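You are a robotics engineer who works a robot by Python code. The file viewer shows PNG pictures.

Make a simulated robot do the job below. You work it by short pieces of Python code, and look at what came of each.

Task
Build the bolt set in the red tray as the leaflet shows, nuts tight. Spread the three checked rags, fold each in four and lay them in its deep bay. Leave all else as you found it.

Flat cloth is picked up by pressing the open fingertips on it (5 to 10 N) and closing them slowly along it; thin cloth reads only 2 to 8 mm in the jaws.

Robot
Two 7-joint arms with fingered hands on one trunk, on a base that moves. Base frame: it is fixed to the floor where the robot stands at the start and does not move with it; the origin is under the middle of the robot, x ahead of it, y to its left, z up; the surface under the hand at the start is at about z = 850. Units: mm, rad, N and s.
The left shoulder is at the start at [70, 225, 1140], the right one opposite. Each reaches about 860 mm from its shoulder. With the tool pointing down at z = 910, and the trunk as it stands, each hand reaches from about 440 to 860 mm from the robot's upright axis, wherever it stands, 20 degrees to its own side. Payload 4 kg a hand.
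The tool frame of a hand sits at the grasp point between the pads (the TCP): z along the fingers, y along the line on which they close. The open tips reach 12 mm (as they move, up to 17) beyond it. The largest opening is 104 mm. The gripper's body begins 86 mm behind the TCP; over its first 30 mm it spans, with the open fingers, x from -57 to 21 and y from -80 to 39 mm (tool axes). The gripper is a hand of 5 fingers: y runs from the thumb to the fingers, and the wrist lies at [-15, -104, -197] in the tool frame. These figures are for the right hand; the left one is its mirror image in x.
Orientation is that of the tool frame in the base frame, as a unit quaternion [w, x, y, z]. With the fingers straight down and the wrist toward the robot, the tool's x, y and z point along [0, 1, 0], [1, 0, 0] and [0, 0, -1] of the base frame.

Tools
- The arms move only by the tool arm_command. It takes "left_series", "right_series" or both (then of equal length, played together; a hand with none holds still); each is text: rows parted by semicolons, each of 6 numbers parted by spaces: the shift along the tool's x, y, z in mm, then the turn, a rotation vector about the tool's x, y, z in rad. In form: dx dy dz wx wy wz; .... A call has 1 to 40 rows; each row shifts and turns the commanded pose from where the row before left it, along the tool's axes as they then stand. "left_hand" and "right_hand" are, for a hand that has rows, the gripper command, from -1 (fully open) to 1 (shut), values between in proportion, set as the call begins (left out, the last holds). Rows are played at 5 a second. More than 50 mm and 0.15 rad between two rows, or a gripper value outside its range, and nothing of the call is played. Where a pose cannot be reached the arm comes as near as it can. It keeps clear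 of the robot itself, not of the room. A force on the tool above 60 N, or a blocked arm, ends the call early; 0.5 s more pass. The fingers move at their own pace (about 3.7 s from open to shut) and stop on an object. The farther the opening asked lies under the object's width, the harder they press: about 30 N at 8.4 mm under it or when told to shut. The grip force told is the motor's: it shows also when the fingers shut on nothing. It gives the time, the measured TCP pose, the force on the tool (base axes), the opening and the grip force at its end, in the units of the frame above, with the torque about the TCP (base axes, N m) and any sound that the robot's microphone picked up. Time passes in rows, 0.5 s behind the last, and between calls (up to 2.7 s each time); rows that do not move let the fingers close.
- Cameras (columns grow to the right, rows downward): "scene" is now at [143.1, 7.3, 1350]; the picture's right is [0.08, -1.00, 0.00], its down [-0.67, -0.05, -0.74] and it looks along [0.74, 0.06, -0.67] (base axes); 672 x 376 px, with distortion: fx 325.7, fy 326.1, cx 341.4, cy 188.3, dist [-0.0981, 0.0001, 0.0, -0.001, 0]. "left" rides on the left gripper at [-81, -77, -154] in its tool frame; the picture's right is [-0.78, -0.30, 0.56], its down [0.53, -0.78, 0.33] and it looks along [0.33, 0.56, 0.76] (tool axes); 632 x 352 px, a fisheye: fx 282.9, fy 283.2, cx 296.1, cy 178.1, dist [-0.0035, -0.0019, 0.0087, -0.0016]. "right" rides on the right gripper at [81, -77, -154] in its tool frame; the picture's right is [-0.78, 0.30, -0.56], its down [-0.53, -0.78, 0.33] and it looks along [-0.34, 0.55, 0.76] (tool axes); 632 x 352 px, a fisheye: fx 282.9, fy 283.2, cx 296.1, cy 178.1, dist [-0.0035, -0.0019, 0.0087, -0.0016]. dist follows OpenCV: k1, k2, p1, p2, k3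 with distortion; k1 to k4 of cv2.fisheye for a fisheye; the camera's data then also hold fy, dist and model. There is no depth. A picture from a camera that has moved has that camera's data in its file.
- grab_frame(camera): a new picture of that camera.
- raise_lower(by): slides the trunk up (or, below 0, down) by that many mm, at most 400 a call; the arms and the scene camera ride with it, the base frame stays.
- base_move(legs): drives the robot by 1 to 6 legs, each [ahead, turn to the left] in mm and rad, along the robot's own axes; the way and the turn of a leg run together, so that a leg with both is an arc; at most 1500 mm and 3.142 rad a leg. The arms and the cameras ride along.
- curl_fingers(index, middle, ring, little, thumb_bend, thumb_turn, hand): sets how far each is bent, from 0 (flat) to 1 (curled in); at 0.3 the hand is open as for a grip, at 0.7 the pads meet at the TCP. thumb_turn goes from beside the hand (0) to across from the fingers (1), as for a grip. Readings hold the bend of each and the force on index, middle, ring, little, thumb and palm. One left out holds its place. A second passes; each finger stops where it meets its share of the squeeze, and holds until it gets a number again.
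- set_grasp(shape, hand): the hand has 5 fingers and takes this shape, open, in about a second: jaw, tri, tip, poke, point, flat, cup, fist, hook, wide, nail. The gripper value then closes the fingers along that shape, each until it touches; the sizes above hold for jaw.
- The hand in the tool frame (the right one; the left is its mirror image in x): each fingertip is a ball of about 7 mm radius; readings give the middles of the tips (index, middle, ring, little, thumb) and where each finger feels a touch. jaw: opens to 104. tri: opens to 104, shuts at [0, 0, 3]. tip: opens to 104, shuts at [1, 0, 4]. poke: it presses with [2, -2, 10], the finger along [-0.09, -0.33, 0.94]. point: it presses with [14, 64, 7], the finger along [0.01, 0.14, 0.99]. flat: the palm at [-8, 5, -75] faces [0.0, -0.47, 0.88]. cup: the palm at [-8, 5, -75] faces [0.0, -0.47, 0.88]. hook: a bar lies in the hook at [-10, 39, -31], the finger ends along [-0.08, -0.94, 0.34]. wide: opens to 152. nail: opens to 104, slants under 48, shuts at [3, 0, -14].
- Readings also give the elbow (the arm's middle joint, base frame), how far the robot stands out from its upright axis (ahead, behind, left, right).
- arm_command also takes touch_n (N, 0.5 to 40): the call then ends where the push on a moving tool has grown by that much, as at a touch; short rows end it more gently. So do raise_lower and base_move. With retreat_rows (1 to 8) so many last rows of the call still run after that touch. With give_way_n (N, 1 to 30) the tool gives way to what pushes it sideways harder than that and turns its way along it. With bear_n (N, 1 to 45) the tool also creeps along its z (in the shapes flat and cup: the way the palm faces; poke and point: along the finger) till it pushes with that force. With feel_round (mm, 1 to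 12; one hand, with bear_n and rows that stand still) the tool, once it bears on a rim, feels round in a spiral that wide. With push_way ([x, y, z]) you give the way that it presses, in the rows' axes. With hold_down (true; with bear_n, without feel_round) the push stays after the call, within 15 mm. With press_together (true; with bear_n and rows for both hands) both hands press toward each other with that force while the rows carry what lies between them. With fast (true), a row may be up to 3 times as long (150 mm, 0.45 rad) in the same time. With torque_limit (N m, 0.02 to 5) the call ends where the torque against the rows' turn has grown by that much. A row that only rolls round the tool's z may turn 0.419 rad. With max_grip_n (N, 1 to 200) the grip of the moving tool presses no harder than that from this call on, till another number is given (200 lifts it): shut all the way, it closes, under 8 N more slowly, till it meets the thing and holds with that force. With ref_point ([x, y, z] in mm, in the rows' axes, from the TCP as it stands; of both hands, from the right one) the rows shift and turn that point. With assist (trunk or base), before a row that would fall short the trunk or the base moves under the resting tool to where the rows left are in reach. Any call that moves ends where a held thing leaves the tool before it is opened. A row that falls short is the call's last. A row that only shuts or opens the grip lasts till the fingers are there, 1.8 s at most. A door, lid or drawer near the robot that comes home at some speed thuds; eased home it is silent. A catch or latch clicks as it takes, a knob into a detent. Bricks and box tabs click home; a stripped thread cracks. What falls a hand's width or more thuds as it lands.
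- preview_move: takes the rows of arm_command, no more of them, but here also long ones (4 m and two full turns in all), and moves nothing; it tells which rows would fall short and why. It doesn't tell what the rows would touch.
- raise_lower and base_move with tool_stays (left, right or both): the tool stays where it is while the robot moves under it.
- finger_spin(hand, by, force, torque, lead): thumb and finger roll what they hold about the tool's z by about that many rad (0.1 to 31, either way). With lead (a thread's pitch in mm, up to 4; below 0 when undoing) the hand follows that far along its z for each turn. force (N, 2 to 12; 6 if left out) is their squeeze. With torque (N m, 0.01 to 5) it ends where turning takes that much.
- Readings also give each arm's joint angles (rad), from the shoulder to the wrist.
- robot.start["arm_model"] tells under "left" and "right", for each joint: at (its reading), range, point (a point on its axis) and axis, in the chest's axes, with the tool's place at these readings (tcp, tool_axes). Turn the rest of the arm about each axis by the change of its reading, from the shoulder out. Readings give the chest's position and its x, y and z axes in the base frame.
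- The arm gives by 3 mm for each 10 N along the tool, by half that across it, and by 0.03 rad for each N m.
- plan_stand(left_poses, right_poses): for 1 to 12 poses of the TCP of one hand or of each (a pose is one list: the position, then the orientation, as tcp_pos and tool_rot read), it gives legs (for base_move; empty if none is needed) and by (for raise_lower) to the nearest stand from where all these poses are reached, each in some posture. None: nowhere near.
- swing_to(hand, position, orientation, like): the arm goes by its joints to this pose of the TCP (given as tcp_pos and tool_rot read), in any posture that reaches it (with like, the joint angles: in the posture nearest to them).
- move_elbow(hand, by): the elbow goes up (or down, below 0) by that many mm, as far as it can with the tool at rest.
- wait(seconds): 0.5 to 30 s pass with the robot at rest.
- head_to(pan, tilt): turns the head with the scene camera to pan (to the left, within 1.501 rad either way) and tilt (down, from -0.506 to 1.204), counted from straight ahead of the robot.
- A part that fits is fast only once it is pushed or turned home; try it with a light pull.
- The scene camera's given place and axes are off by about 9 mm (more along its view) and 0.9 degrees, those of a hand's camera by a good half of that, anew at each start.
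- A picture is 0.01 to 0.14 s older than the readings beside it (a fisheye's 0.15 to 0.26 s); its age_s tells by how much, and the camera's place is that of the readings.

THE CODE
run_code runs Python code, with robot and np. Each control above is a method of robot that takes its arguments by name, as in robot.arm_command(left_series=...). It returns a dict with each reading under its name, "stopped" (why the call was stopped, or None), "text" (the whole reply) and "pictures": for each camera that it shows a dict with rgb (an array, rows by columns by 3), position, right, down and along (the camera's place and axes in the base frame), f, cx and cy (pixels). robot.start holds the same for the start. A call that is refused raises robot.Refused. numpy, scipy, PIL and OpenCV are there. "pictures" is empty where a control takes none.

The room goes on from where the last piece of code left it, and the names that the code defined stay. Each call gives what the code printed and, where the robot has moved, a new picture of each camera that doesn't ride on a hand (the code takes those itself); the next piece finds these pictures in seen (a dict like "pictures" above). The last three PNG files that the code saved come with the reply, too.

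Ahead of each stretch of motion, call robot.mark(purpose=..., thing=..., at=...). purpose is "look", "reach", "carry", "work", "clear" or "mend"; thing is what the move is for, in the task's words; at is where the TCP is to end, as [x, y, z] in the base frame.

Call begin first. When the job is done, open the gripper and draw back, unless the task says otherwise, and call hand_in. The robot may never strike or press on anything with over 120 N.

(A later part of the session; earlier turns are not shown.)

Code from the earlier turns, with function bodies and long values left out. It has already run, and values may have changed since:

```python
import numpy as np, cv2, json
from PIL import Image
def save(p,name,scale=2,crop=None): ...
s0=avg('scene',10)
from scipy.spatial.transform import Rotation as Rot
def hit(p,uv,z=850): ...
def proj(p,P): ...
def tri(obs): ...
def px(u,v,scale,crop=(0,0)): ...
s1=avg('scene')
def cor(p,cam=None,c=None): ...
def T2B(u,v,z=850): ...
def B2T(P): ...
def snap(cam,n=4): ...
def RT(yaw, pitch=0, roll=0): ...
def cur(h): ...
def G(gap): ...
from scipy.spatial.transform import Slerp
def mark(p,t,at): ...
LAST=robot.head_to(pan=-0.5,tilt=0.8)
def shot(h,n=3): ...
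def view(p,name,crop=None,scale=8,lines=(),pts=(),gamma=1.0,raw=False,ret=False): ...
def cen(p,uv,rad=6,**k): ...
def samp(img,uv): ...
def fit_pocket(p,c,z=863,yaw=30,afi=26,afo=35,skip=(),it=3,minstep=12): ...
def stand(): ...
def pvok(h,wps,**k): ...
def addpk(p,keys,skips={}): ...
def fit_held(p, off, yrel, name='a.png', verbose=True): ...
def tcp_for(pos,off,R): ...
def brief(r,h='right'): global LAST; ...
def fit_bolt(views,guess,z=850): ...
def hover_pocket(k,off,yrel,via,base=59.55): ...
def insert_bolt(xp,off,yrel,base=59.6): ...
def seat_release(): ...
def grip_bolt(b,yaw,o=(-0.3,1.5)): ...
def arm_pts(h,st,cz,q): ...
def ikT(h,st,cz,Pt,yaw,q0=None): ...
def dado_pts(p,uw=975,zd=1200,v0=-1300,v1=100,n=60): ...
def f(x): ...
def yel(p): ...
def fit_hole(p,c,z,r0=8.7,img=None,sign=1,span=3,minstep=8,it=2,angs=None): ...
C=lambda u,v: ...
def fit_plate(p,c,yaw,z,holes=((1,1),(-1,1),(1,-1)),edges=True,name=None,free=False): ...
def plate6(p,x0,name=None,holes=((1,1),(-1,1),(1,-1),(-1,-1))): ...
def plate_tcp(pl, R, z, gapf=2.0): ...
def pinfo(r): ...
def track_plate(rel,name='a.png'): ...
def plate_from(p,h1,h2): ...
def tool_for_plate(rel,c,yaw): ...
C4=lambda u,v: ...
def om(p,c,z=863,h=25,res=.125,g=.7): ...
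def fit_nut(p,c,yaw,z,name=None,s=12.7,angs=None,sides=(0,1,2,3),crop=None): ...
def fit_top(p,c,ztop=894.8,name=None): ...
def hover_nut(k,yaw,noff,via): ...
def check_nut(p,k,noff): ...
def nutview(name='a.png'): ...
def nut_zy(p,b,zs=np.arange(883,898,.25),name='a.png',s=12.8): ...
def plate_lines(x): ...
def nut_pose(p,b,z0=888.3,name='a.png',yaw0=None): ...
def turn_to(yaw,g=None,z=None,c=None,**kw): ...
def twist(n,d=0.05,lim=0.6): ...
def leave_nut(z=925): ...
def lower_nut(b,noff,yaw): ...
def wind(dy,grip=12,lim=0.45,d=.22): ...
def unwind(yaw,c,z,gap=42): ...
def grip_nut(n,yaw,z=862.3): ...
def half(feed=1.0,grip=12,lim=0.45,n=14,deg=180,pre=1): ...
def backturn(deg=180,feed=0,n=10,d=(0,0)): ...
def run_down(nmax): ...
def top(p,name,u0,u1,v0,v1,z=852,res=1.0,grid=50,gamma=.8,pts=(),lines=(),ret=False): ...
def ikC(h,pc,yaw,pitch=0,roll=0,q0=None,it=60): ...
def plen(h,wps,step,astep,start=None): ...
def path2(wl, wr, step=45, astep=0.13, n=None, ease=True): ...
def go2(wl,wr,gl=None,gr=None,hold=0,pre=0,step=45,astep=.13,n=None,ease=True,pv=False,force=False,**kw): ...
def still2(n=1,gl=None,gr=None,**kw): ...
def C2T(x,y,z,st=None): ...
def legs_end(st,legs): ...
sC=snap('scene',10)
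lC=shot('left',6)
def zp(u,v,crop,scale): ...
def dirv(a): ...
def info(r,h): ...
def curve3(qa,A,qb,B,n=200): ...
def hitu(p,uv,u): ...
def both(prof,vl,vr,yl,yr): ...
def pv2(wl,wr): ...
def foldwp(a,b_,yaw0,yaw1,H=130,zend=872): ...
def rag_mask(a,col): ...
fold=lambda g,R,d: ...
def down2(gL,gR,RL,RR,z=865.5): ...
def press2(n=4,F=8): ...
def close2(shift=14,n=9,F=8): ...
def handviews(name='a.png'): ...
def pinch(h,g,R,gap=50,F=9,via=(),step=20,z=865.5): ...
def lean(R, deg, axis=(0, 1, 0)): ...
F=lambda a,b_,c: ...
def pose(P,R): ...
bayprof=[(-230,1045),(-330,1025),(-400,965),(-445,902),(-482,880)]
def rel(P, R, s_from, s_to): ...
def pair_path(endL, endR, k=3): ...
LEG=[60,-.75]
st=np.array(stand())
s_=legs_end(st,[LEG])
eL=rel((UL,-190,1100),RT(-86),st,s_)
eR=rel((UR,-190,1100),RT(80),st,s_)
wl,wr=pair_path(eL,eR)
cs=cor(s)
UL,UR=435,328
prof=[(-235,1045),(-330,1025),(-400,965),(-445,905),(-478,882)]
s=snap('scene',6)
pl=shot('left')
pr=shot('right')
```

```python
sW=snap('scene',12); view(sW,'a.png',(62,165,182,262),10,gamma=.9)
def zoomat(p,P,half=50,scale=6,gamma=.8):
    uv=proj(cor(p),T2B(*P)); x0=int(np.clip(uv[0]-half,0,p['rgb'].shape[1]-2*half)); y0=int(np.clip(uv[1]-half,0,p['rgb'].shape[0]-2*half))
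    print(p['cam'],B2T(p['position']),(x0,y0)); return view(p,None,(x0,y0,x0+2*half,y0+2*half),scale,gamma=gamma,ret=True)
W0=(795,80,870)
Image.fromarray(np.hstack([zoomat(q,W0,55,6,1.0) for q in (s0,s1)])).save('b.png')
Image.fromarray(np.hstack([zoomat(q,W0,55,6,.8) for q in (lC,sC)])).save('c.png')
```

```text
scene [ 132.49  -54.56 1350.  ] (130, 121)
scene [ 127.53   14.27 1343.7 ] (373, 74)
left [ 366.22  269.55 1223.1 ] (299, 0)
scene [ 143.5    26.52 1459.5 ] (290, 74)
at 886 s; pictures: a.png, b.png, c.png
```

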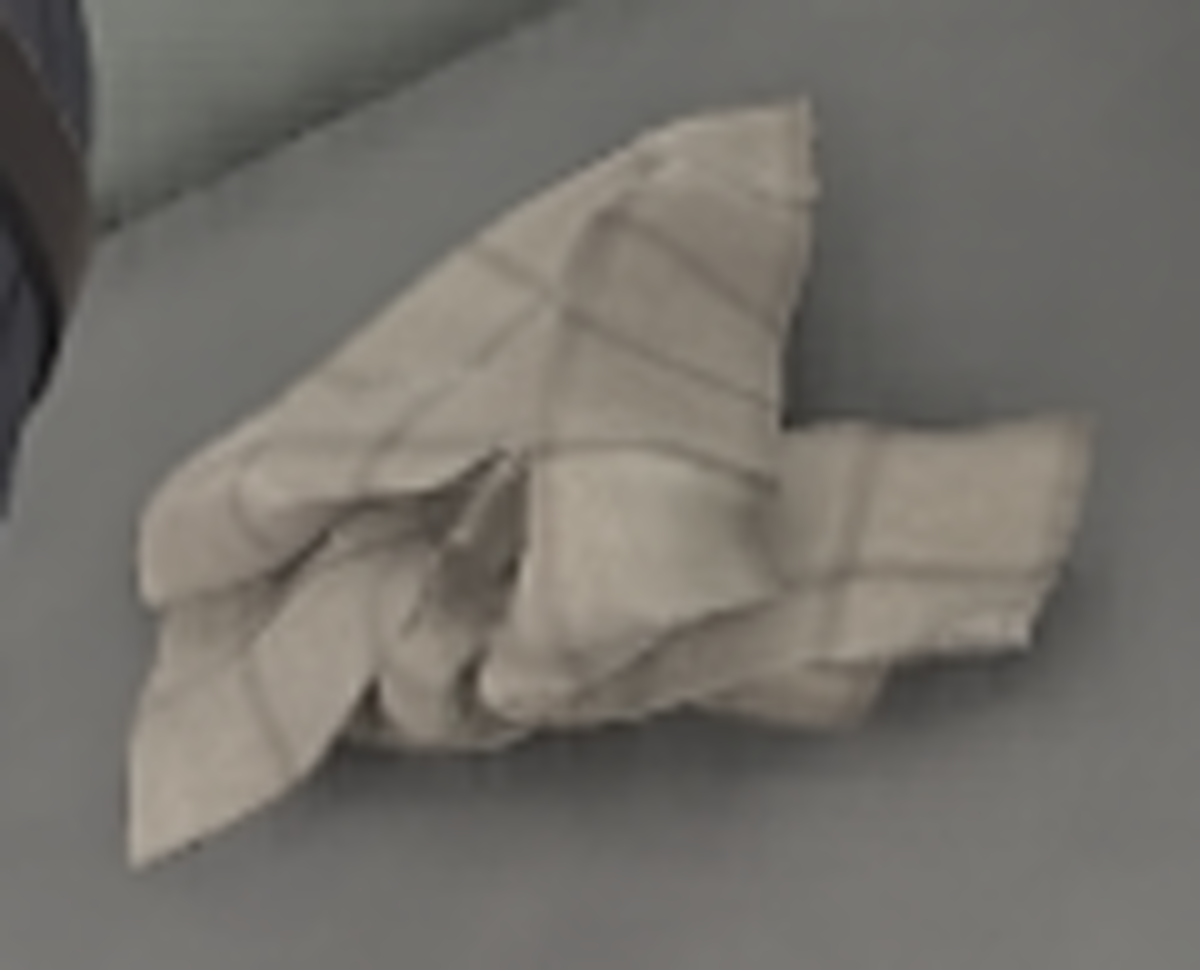

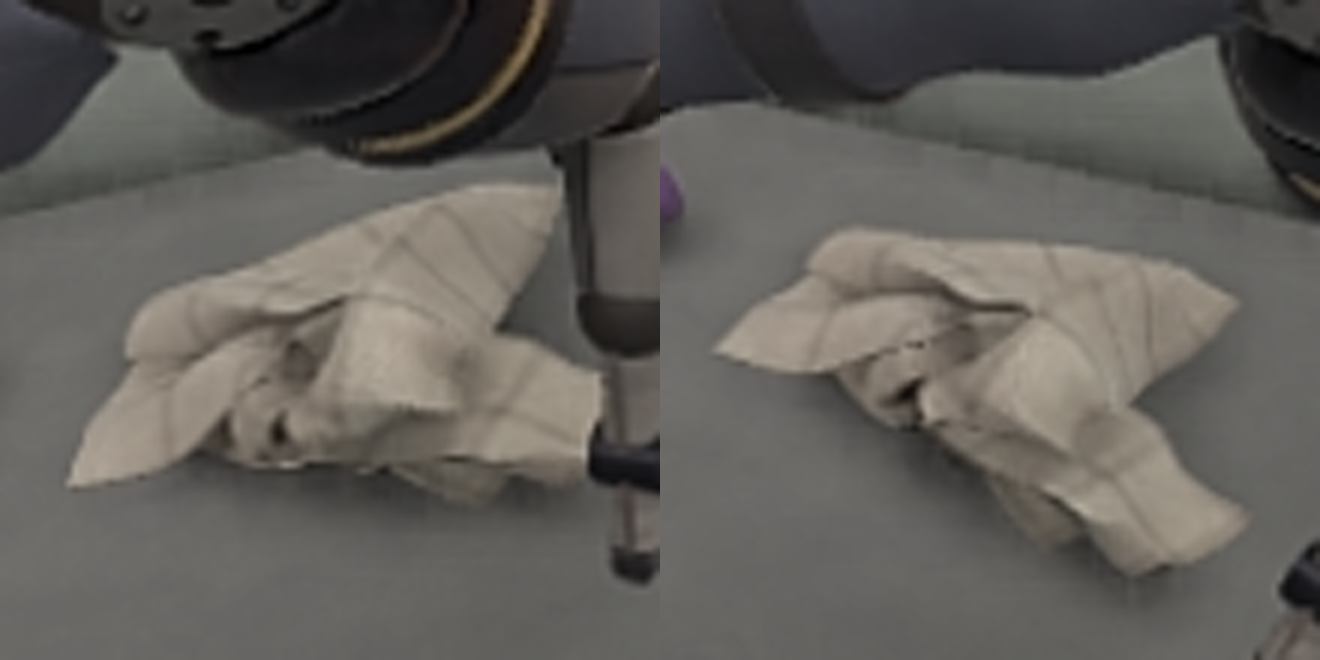

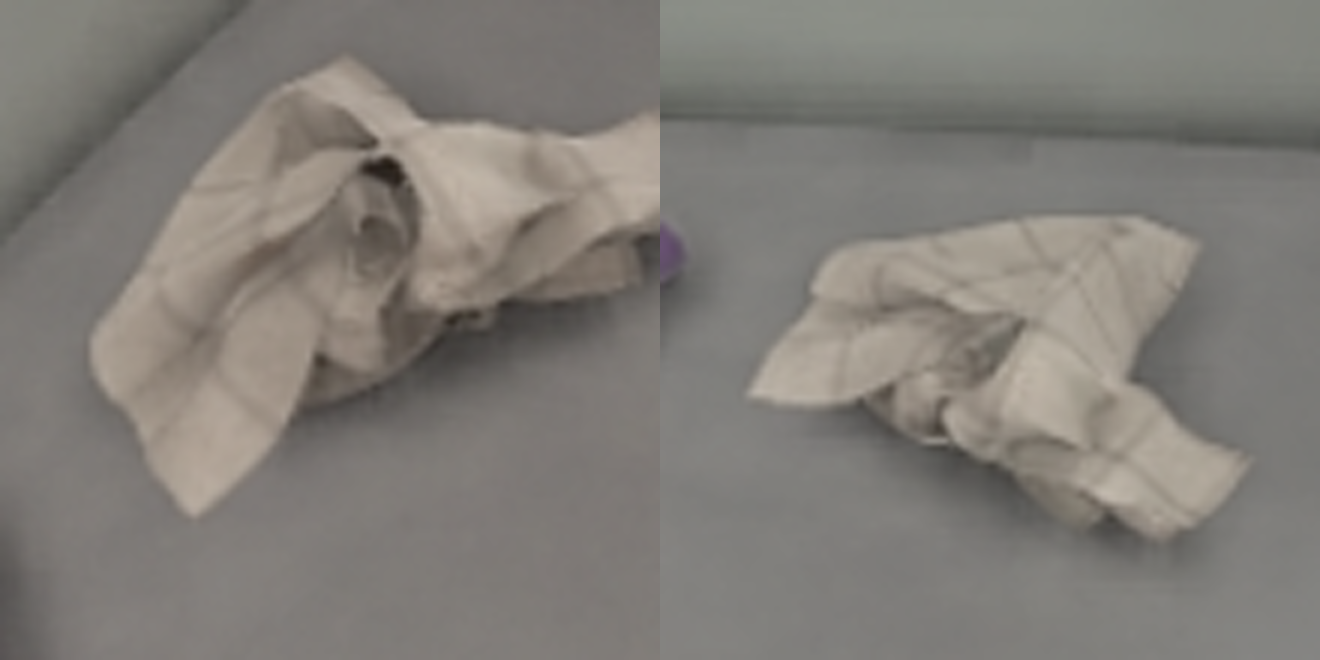

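```python
sN=snap('scene',6)
view(sN,'a.png',None,2)
top(sW,'b.png',620,960,-120,520,z=856,res=.55,grid=50)
top(s0,'c.png',620,960,-120,520,z=856,res=.55,grid=50)
print(B2T(sW['position']),B2T(s0['position']),B2T(s1['position']),B2T(sC['position']),B2T(lC['position']))
```

```text
[ 167.2   -88.55 1457.4 ] [ 132.49  -54.56 1350.  ] [ 127.53   14.27 1343.7 ] [ 143.5    26.52 1459.5 ] [ 366.22  269.55 1223.1 ]
at 886 s; pictures: a.png, b.png, c.png
```

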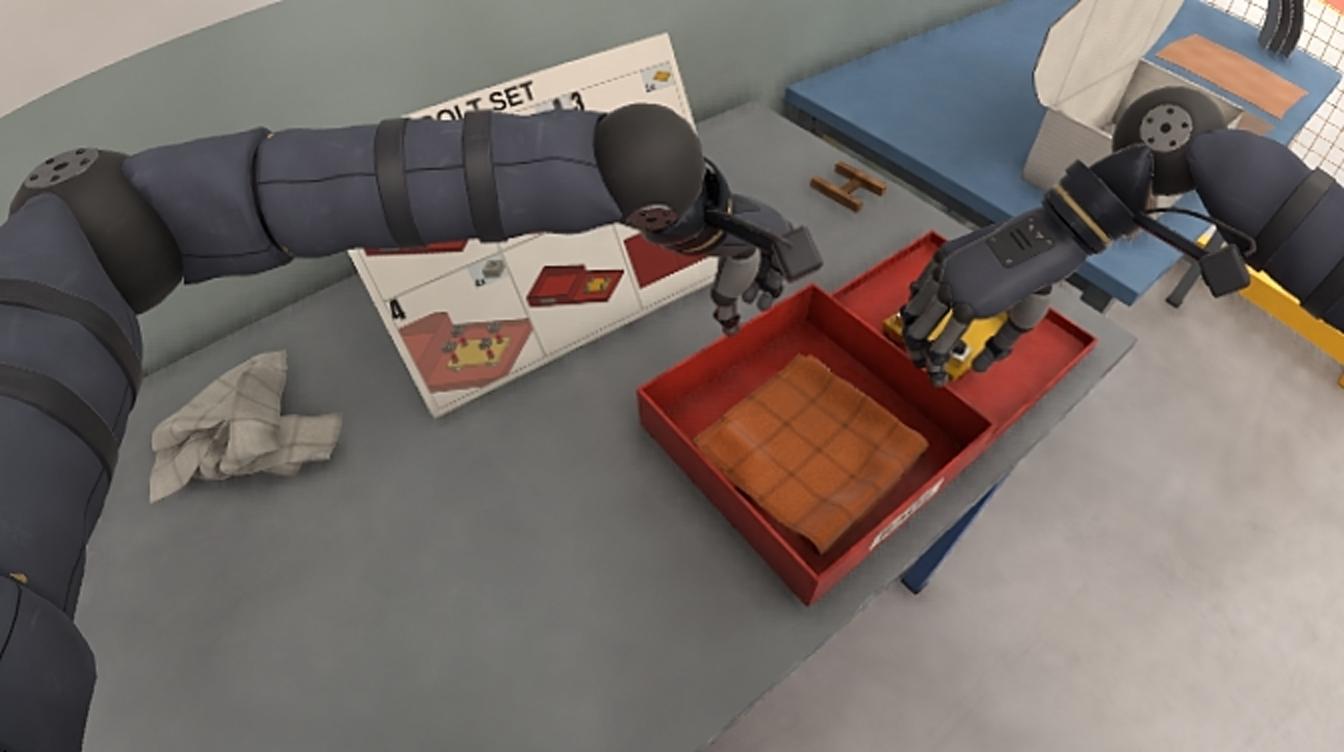

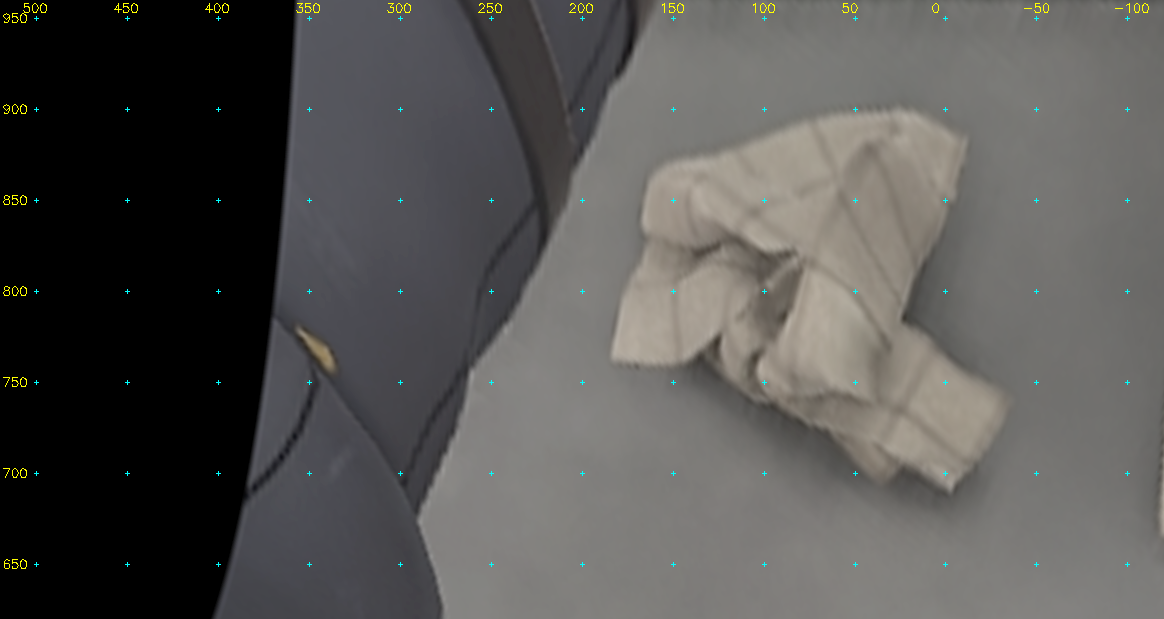

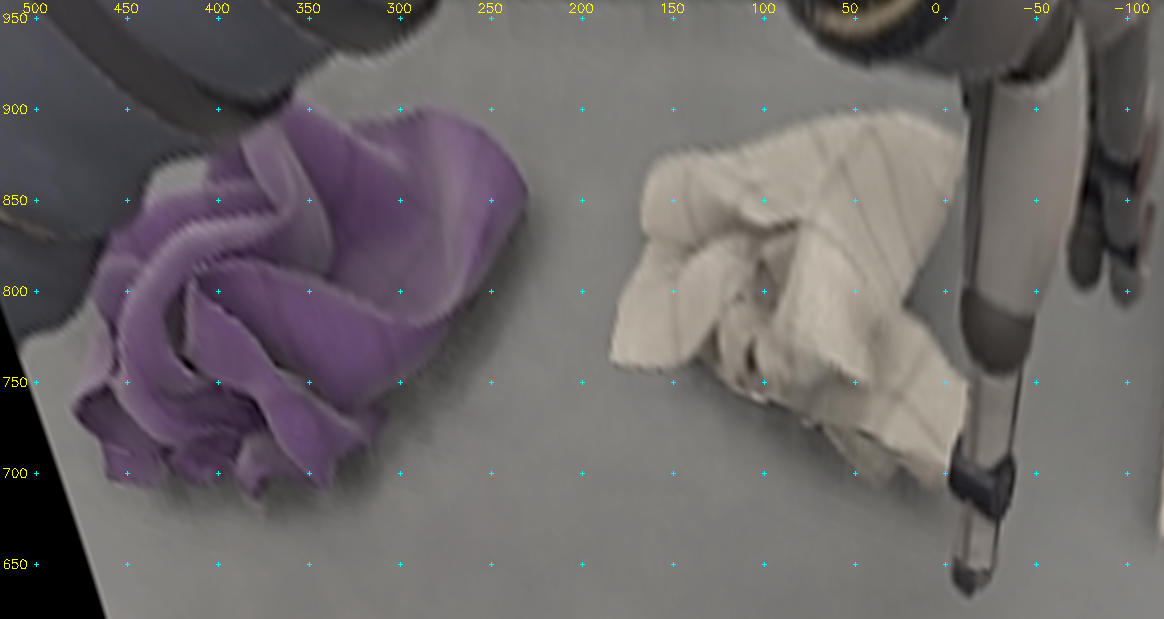

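```python
view(s1,'a.png',None,2); view(sC,'b.png',None,2)
a=view(sN,None,(60,160,190,270),8,gamma=1.0,ret=True); Image.fromarray(a).save('c.png')
print(LAST['left_joint angles'] if 'left_joint angles' in LAST else [k for k in LAST])
```

```text
[1.485, 0.494, -1.607, 1.798, 1.009, -1.042, 0.845]
at 886 s; pictures: a.png, b.png, c.png
```

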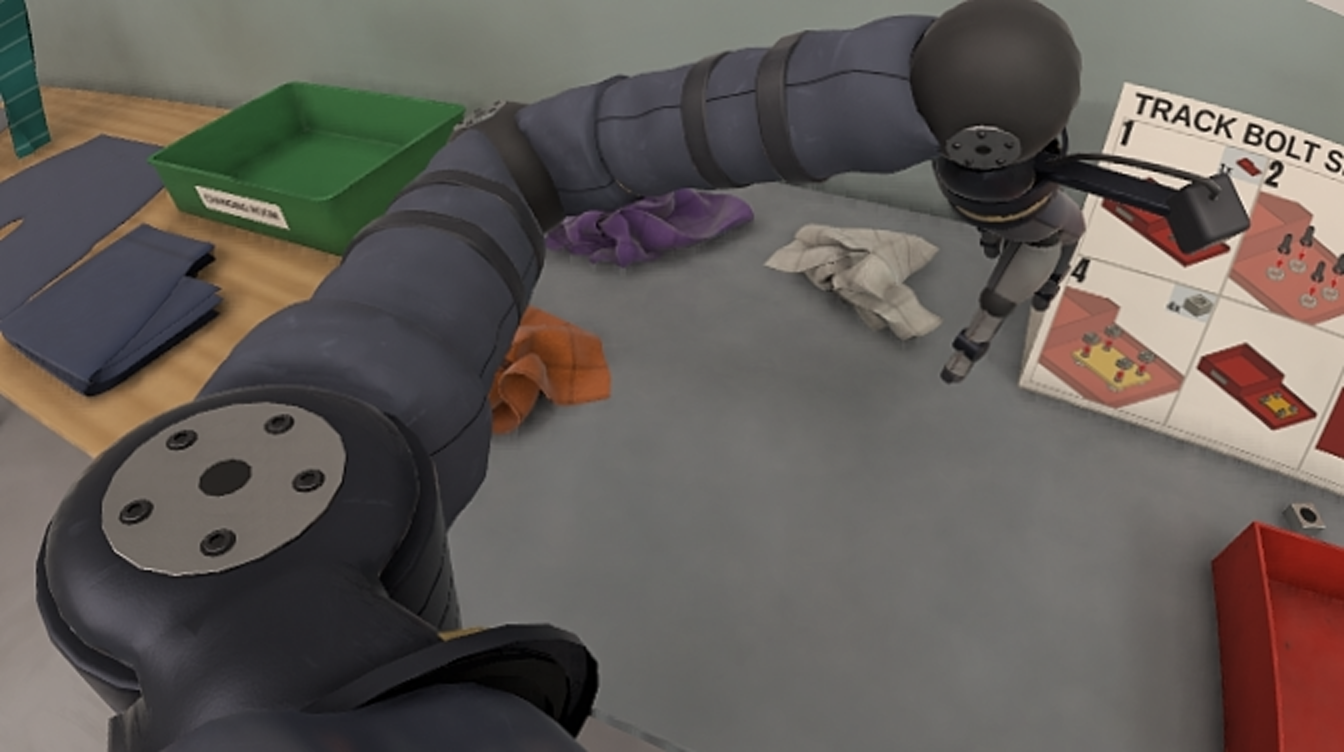

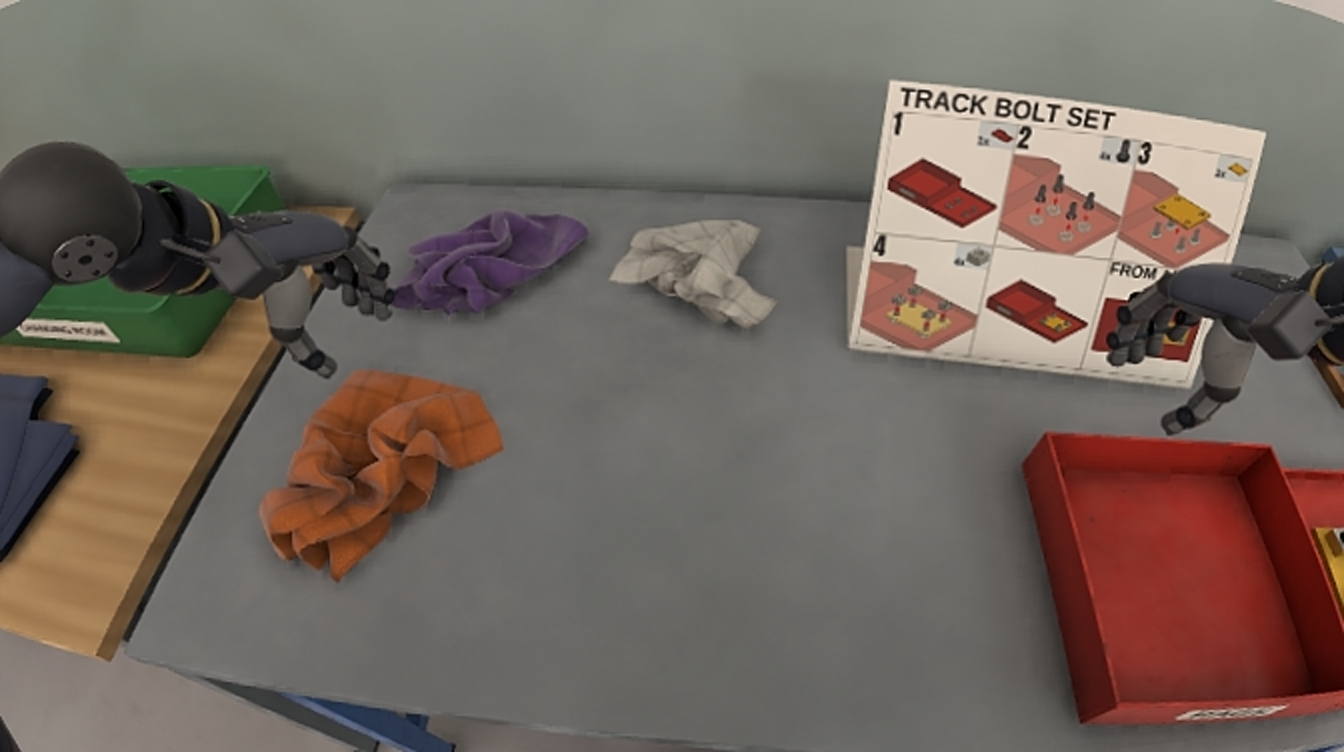

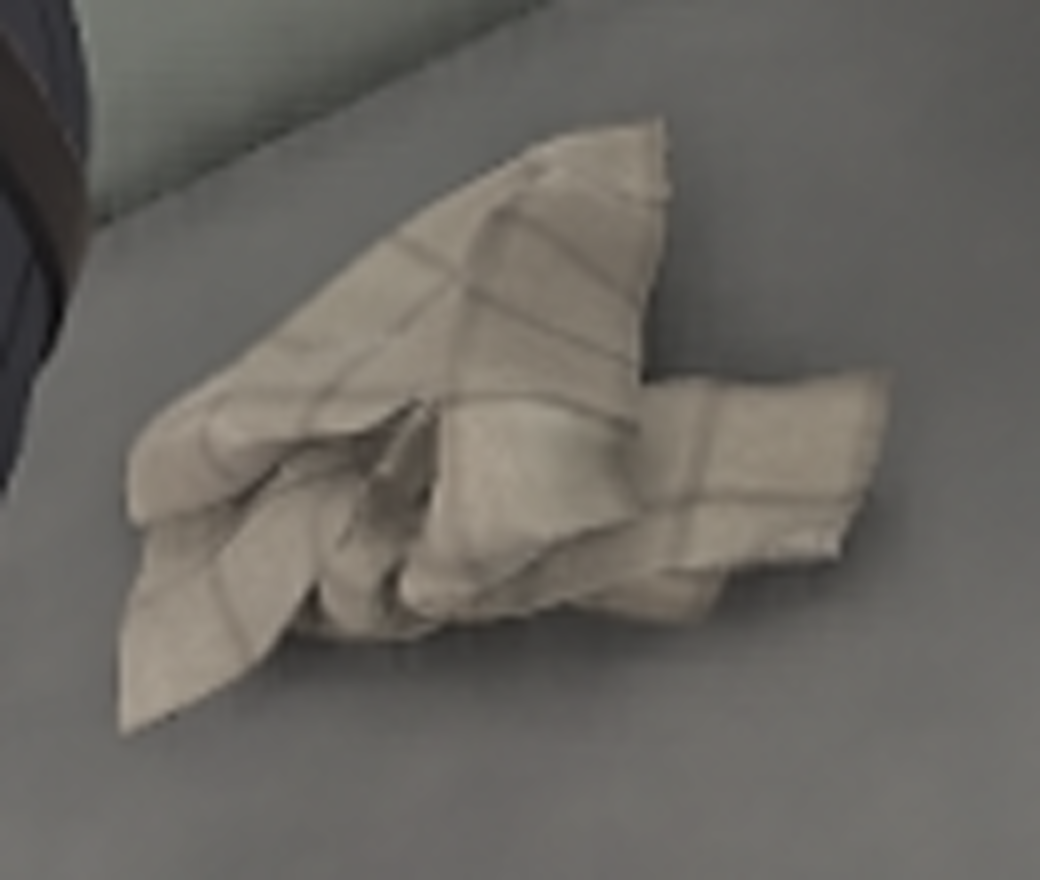

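```python
X,e=tri([(cor(s1),px(1125,83,2)),(cor(sC),px(890,80,2))]); print('leaflet top-left',B2T(X),e)
cr=(60,160)
for nm,a,b,c in [('P1',(122,735),(765,264),(611,279)),('P2',(890,370),(942,320),(776,304)),('P2b',(838,555),(905,339),(746,329)),('P3',(662,120),(938,249),(760,228))]:
    X,e=tri([(cor(sN),px(*a,8,cr)),(cor(s1),px(*b,2)),(cor(sC),px(*c,2))]); print(nm,B2T(X),e)
for st in [(10.5,19,0),(65,-3,0),(60,40,0)]:
    for h,P,ys in [('left',(790,160,860),(0,-20,-45,-70)),('right',(735,0,860),(-30,0,20,45,65))]:
        for y in ys:
            r=ikT(h,st,1264,P,y); print(st,h,y,r if not isinstance(r,tuple) else [np.round(x,2) for x in r])
```

```text
leaflet top-left [ 818.71 -129.3  1113.63] [array([0.1, 0. ]), array([-0., -0.])]
P1 [762.39 183.79 856.56] [array([-0.1, -0.3]), array([ 0.2, -0.1]), array([-0.3,  0.4])]
P2 [753.19 -33.8  841.84] [array([-0.5,  0.9]), array([0.5, 1.1]), array([ 0.2, -1.3])]
P2b [705.86   2.24 839.53] [array([-1.4,  0.3]), array([-0.1,  1.3]), array([ 0.9, -0.7])]
P3 [896.79 -10.62 845.24] [array([ 0. , -0.2]), array([ 0.3, -0.1]), array([-0.3,  0.2])]
(10.5, 19, 0) left 0 [array([ 1.22, -0.05, -1.2 ,  0.12,  0.96, -0.64,  0.28]), np.float64(0.01)]
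(10.5, 19, 0) left -20 [array([ 1.23, -0.05, -1.42,  0.06,  1.7 , -0.64, -0.48]), np.float64(0.05)]
(10.5, 19, 0) left -45 [array([ 1.22,  0.02, -1.16,  0.06,  1.74, -0.84, -1.06]), np.float64(0.17)]
(10.5, 19, 0) left -70 [array([ 1.17,  0.17, -1.15,  0.36,  1.76, -1.06, -1.31]), np.float64(0.28)]
(10.5, 19, 0) right -30 [array([ 1.2 , -0.33, -1.41,  0.13,  0.59, -0.99,  1.3 ]), np.float64(0.0)]
(10.5, 19, 0) right 0 [array([ 1.16,  0.  , -1.42,  0.66,  0.69, -0.87,  0.91]), np.float64(0.0)]
(10.5, 19, 0) right 20 [array([ 1.16,  0.06, -1.4 ,  0.66,  0.97, -0.72,  0.39]), np.float64(0.0)]
(10.5, 19, 0) right 45 [array([ 1.19, -0.04, -1.27,  0.32,  1.53, -0.74, -0.63]), np.float64(0.0)]
(10.5, 19, 0) right 65 [array([ 1.17,  0.  , -1.25,  0.36,  1.7 , -0.9 , -1.05]), np.float64(0.1)]
(65, -3, 0) left 0 [array([ 1.09,  0.35, -1.29,  0.93,  0.72, -0.86,  0.75]), np.float64(0.0)]
(65, -3, 0) left -20 [array([ 1.11,  0.38, -1.29,  0.86,  1.08, -0.72,  0.16]), np.float64(0.0)]
(65, -3, 0) left -45 [array([ 1.14,  0.28, -1.19,  0.55,  1.59, -0.82, -0.77]), np.float64(0.0)]
(65, -3, 0) left -70 [array([ 1.23,  0.08, -1.14,  0.06,  1.84, -1.13, -1.51]), np.float64(0.11)]
(65, -3, 0) right -30 [array([ 1.14, -0.07, -1.49,  0.8 ,  0.52, -1.31,  1.58]), np.float64(0.0)]
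(65, -3, 0) right 0 [array([ 1.13,  0.11, -1.47,  1.02,  0.58, -1.04,  1.14]), np.float64(0.0)]
(65, -3, 0) right 20 [array([ 1.13,  0.18, -1.46,  1.04,  0.77, -0.84,  0.71]), np.float64(0.0)]
(65, -3, 0) right 45 [array([ 1.15,  0.19, -1.44,  0.91,  1.26, -0.71, -0.09]), np.float64(0.0)]
(65, -3, 0) right 65 [array([ 1.15,  0.1 , -1.34,  0.65,  1.63, -0.84, -0.81]), np.float64(0.0)]
(60, 40, 0) left 0 [array([ 1.11,  0.25, -1.31,  0.85,  0.69, -0.87,  0.79]), np.float64(0.0)]
(60, 40, 0) left -20 [array([ 1.12,  0.28, -1.3 ,  0.79,  1.03, -0.73,  0.22]), np.float64(0.0)]
(60, 40, 0) left -45 [array([ 1.16,  0.18, -1.2 ,  0.47,  1.56, -0.8 , -0.74]), np.float64(0.0)]
(60, 40, 0) left -70 [array([ 1.23,  0.02, -1.15,  0.06,  1.82, -1.09, -1.46]), np.float64(0.12)]
(60, 40, 0) right -30 [array([ 1.14,  0.05, -1.47,  0.92,  0.51, -1.31,  1.56]), np.float64(0.0)]
(60, 40, 0) right 0 [array([ 1.12,  0.22, -1.45,  1.09,  0.59, -1.02,  1.1 ]), np.float64(0.0)]
(60, 40, 0) right 20 [array([ 1.12,  0.28, -1.44,  1.09,  0.8 , -0.82,  0.65]), np.float64(0.0)]
(60, 40, 0) right 45 [array([ 1.14,  0.28, -1.42,  0.94,  1.32, -0.71, -0.17]), np.float64(0.0)]
(60, 40, 0) right 65 [array([ 1.14,  0.18, -1.31,  0.68,  1.66, -0.87, -0.87]), np.float64(0.0)]
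at 886 s; pictures: none, as the robot has not moved
```

```python
mark('reach','white rag',(700,190,965))
r=brief(robot.base_move(legs=[[0,.76]]),'both'); print(stand())
wl=[((700,200,965),RT(-20))]; wr=[((665,-35,965),RT(40))]
print(pv2(wl,wr))
sW2=snap('scene',4); view(sW2,'a.png',None,2)
```

```text
t 888.8 | l T[ 611.4   -2.1 1019.8] y-33.9 F[-0.9  0.1  1.4] gap 26.9 gf 0.0 | r T[ 565.  -185.6 1019.5] y105.8 F[-0.4  2.2  1.3] gap 27.0 gf 0.1
(np.float64(64.9387729289038), np.float64(-3.4865126542538345), np.float64(0.00593364332423979))
every row is in reach
at 889 s; pictures: scene, a.png
```

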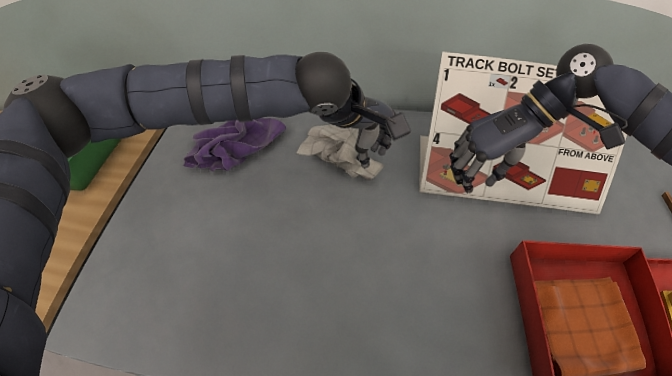

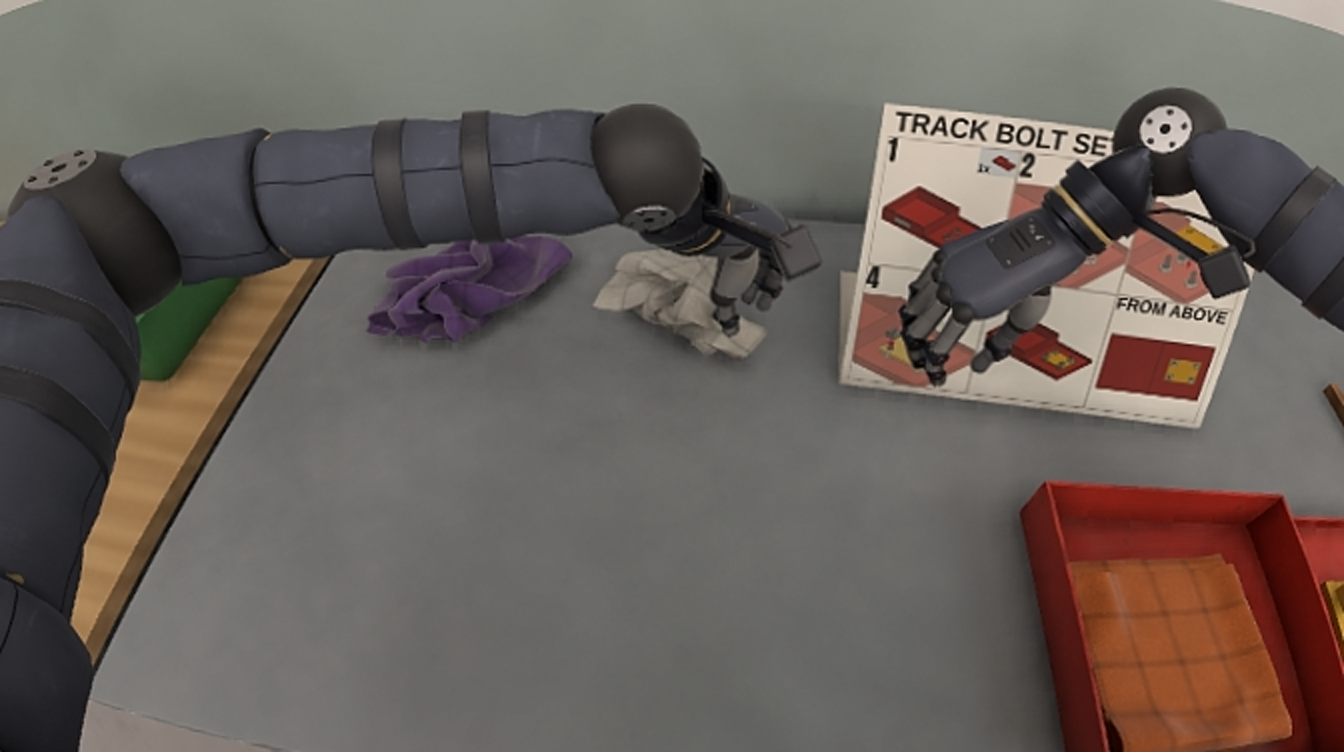

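```python
lW0=shot('left',4)
go2([((700,200,955),RT(-20))],[((670,-40,950),RT(40))],gl=G(50),gr=G(50),step=35)
lW1=shot('left',5); rW1=shot('right',5)
a=zoomat(lW1,(790,90,860),110,4.5); b=zoomat(rW1,(790,70,860),110,4.5)
Image.fromarray(a).save('a.png'); Image.fromarray(b).save('b.png')
Image.fromarray(zoomat(lW0,(790,70,860),90,5.5)).save('c.png')
```

```text
t 891.3 | l T[700.  200.4 954.9] y-20.2 F[ 0.1 -0.1  1. ] gap 49.1 gf 0.0 | r T[670.  -40.  950.4] y39.9 F[0.6 1.3 1.3] gap 49.1 gf 0.1 left joints allow a turn about the tool's z of: [1.571, -2.618] right joints allow a turn about the tool's z of: [2.618, -1.571]
left [ 599.73  151.65 1108.4 ] (252, 8)
right [ 558.74  -27.74 1105.1 ] (186, 15)
left [ 501.64  -24.98 1173.1 ] (163, 145)
at 891 s; pictures: scene, a.png, b.png, c.png
```

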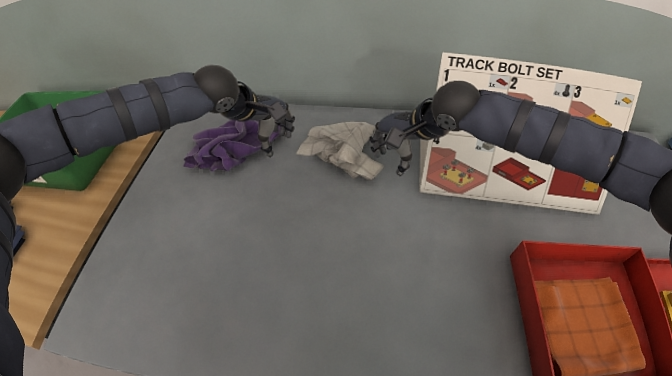

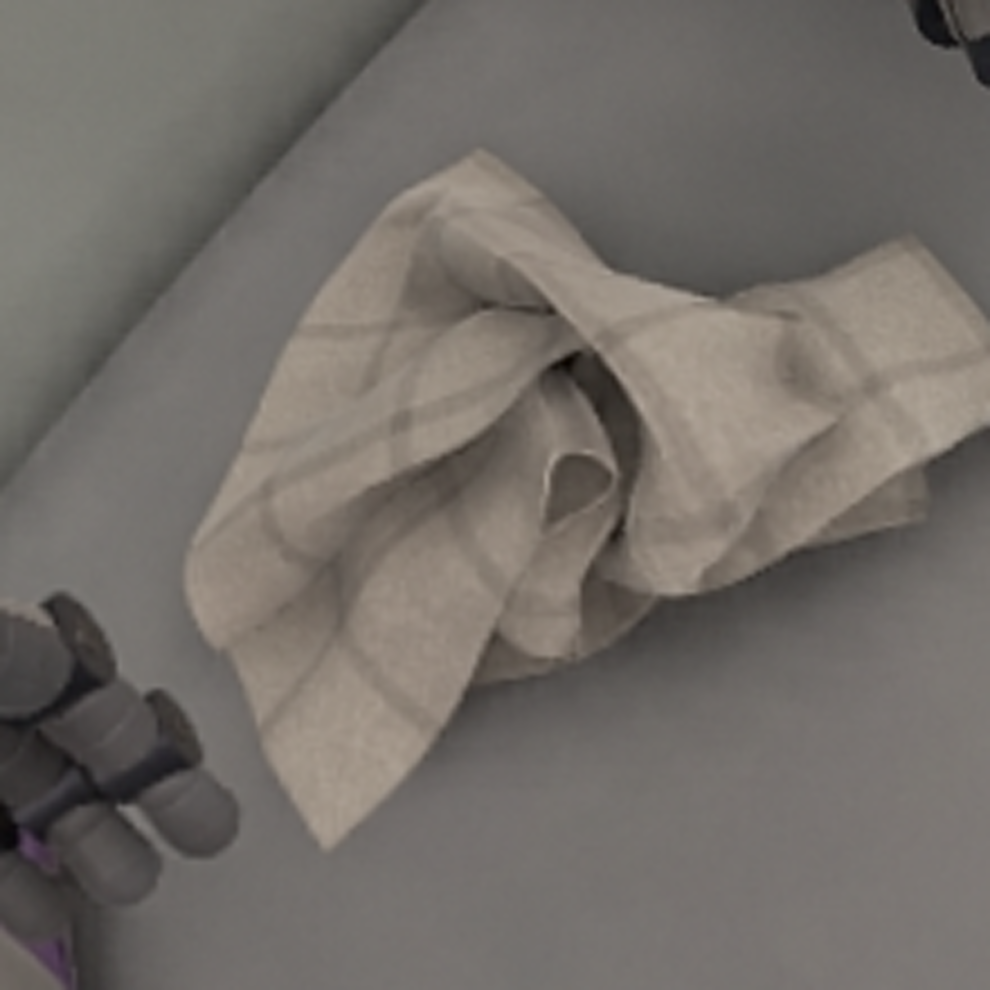

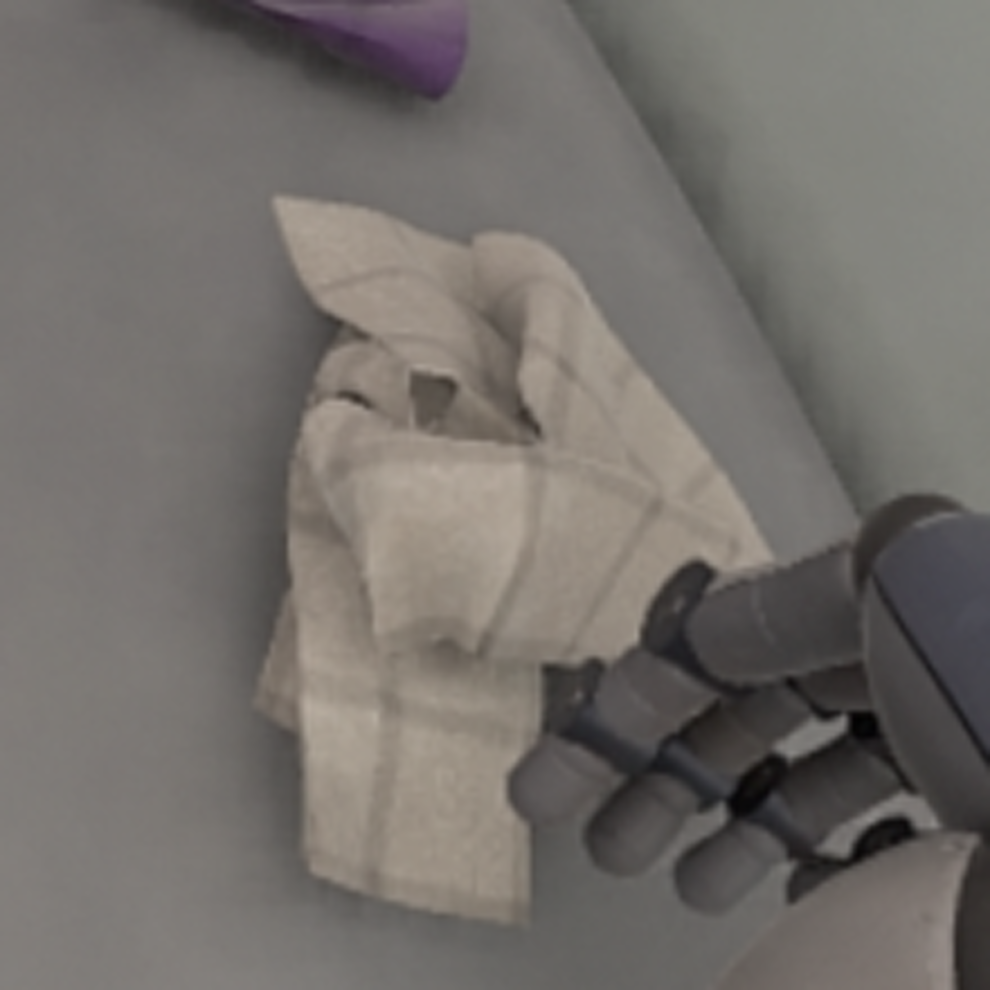

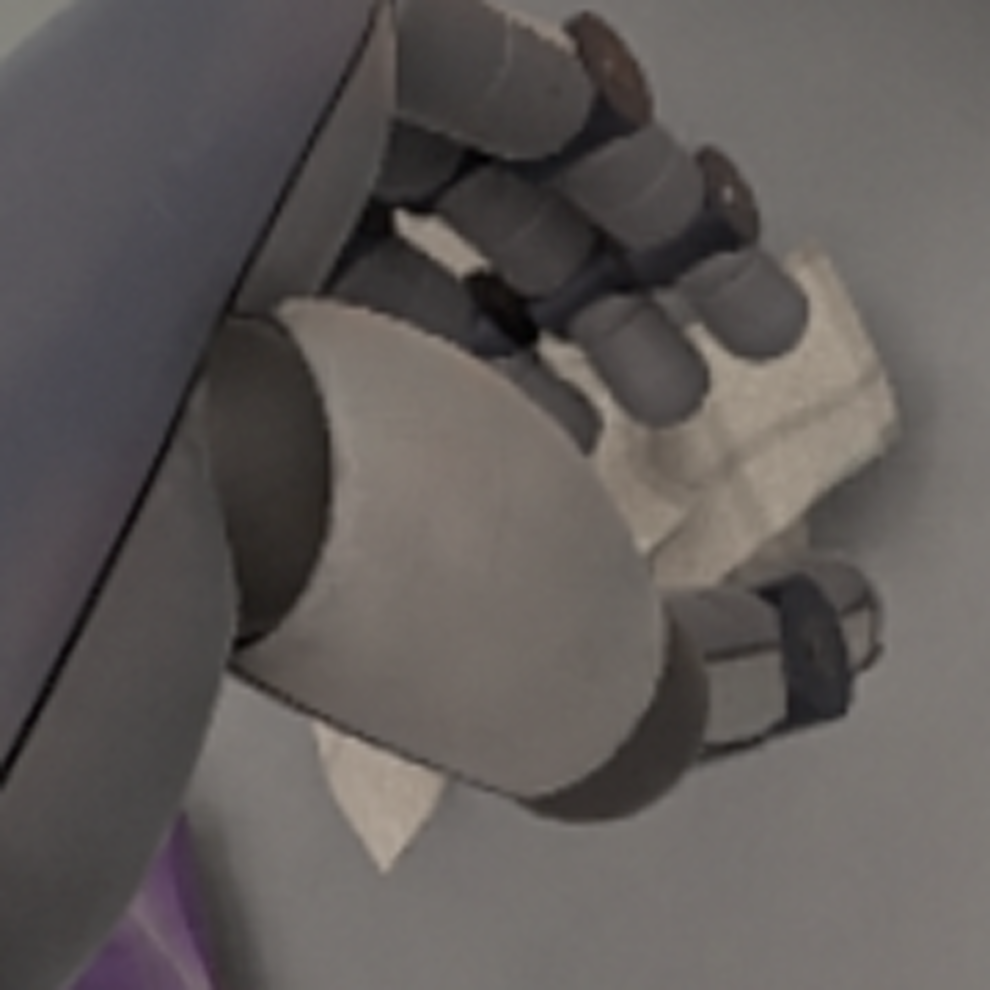

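```python
def enh(p,crop,scale,lo=None,hi=None,sharp=1.0):
    a=p['rgb'][crop[1]:crop[3],crop[0]:crop[2]].astype(np.float32)
    a=cv2.resize(a,None,fx=scale,fy=scale,interpolation=cv2.INTER_LANCZOS4)
    b=cv2.GaussianBlur(a,(0,0),scale*1.5); a=a+sharp*(a-b)
    lo=np.percentile(a,.5) if lo is None else lo; hi=np.percentile(a,99.8) if hi is None else hi
    return np.clip((a-lo)/(hi-lo)*255,0,255).astype(np.uint8)
lW1=shot('left',16); rW1=shot('right',16); sW3=snap('scene',16)
Image.fromarray(enh(lW1,(285,30,490,205),6)).save('a.png')
Image.fromarray(enh(rW1,(230,50,370,230),6)).save('b.png')
Image.fromarray(enh(sW3,(290,112,392,188),11)).save('c.png')
```

```text
at 891 s; pictures: a.png, b.png, c.png
```

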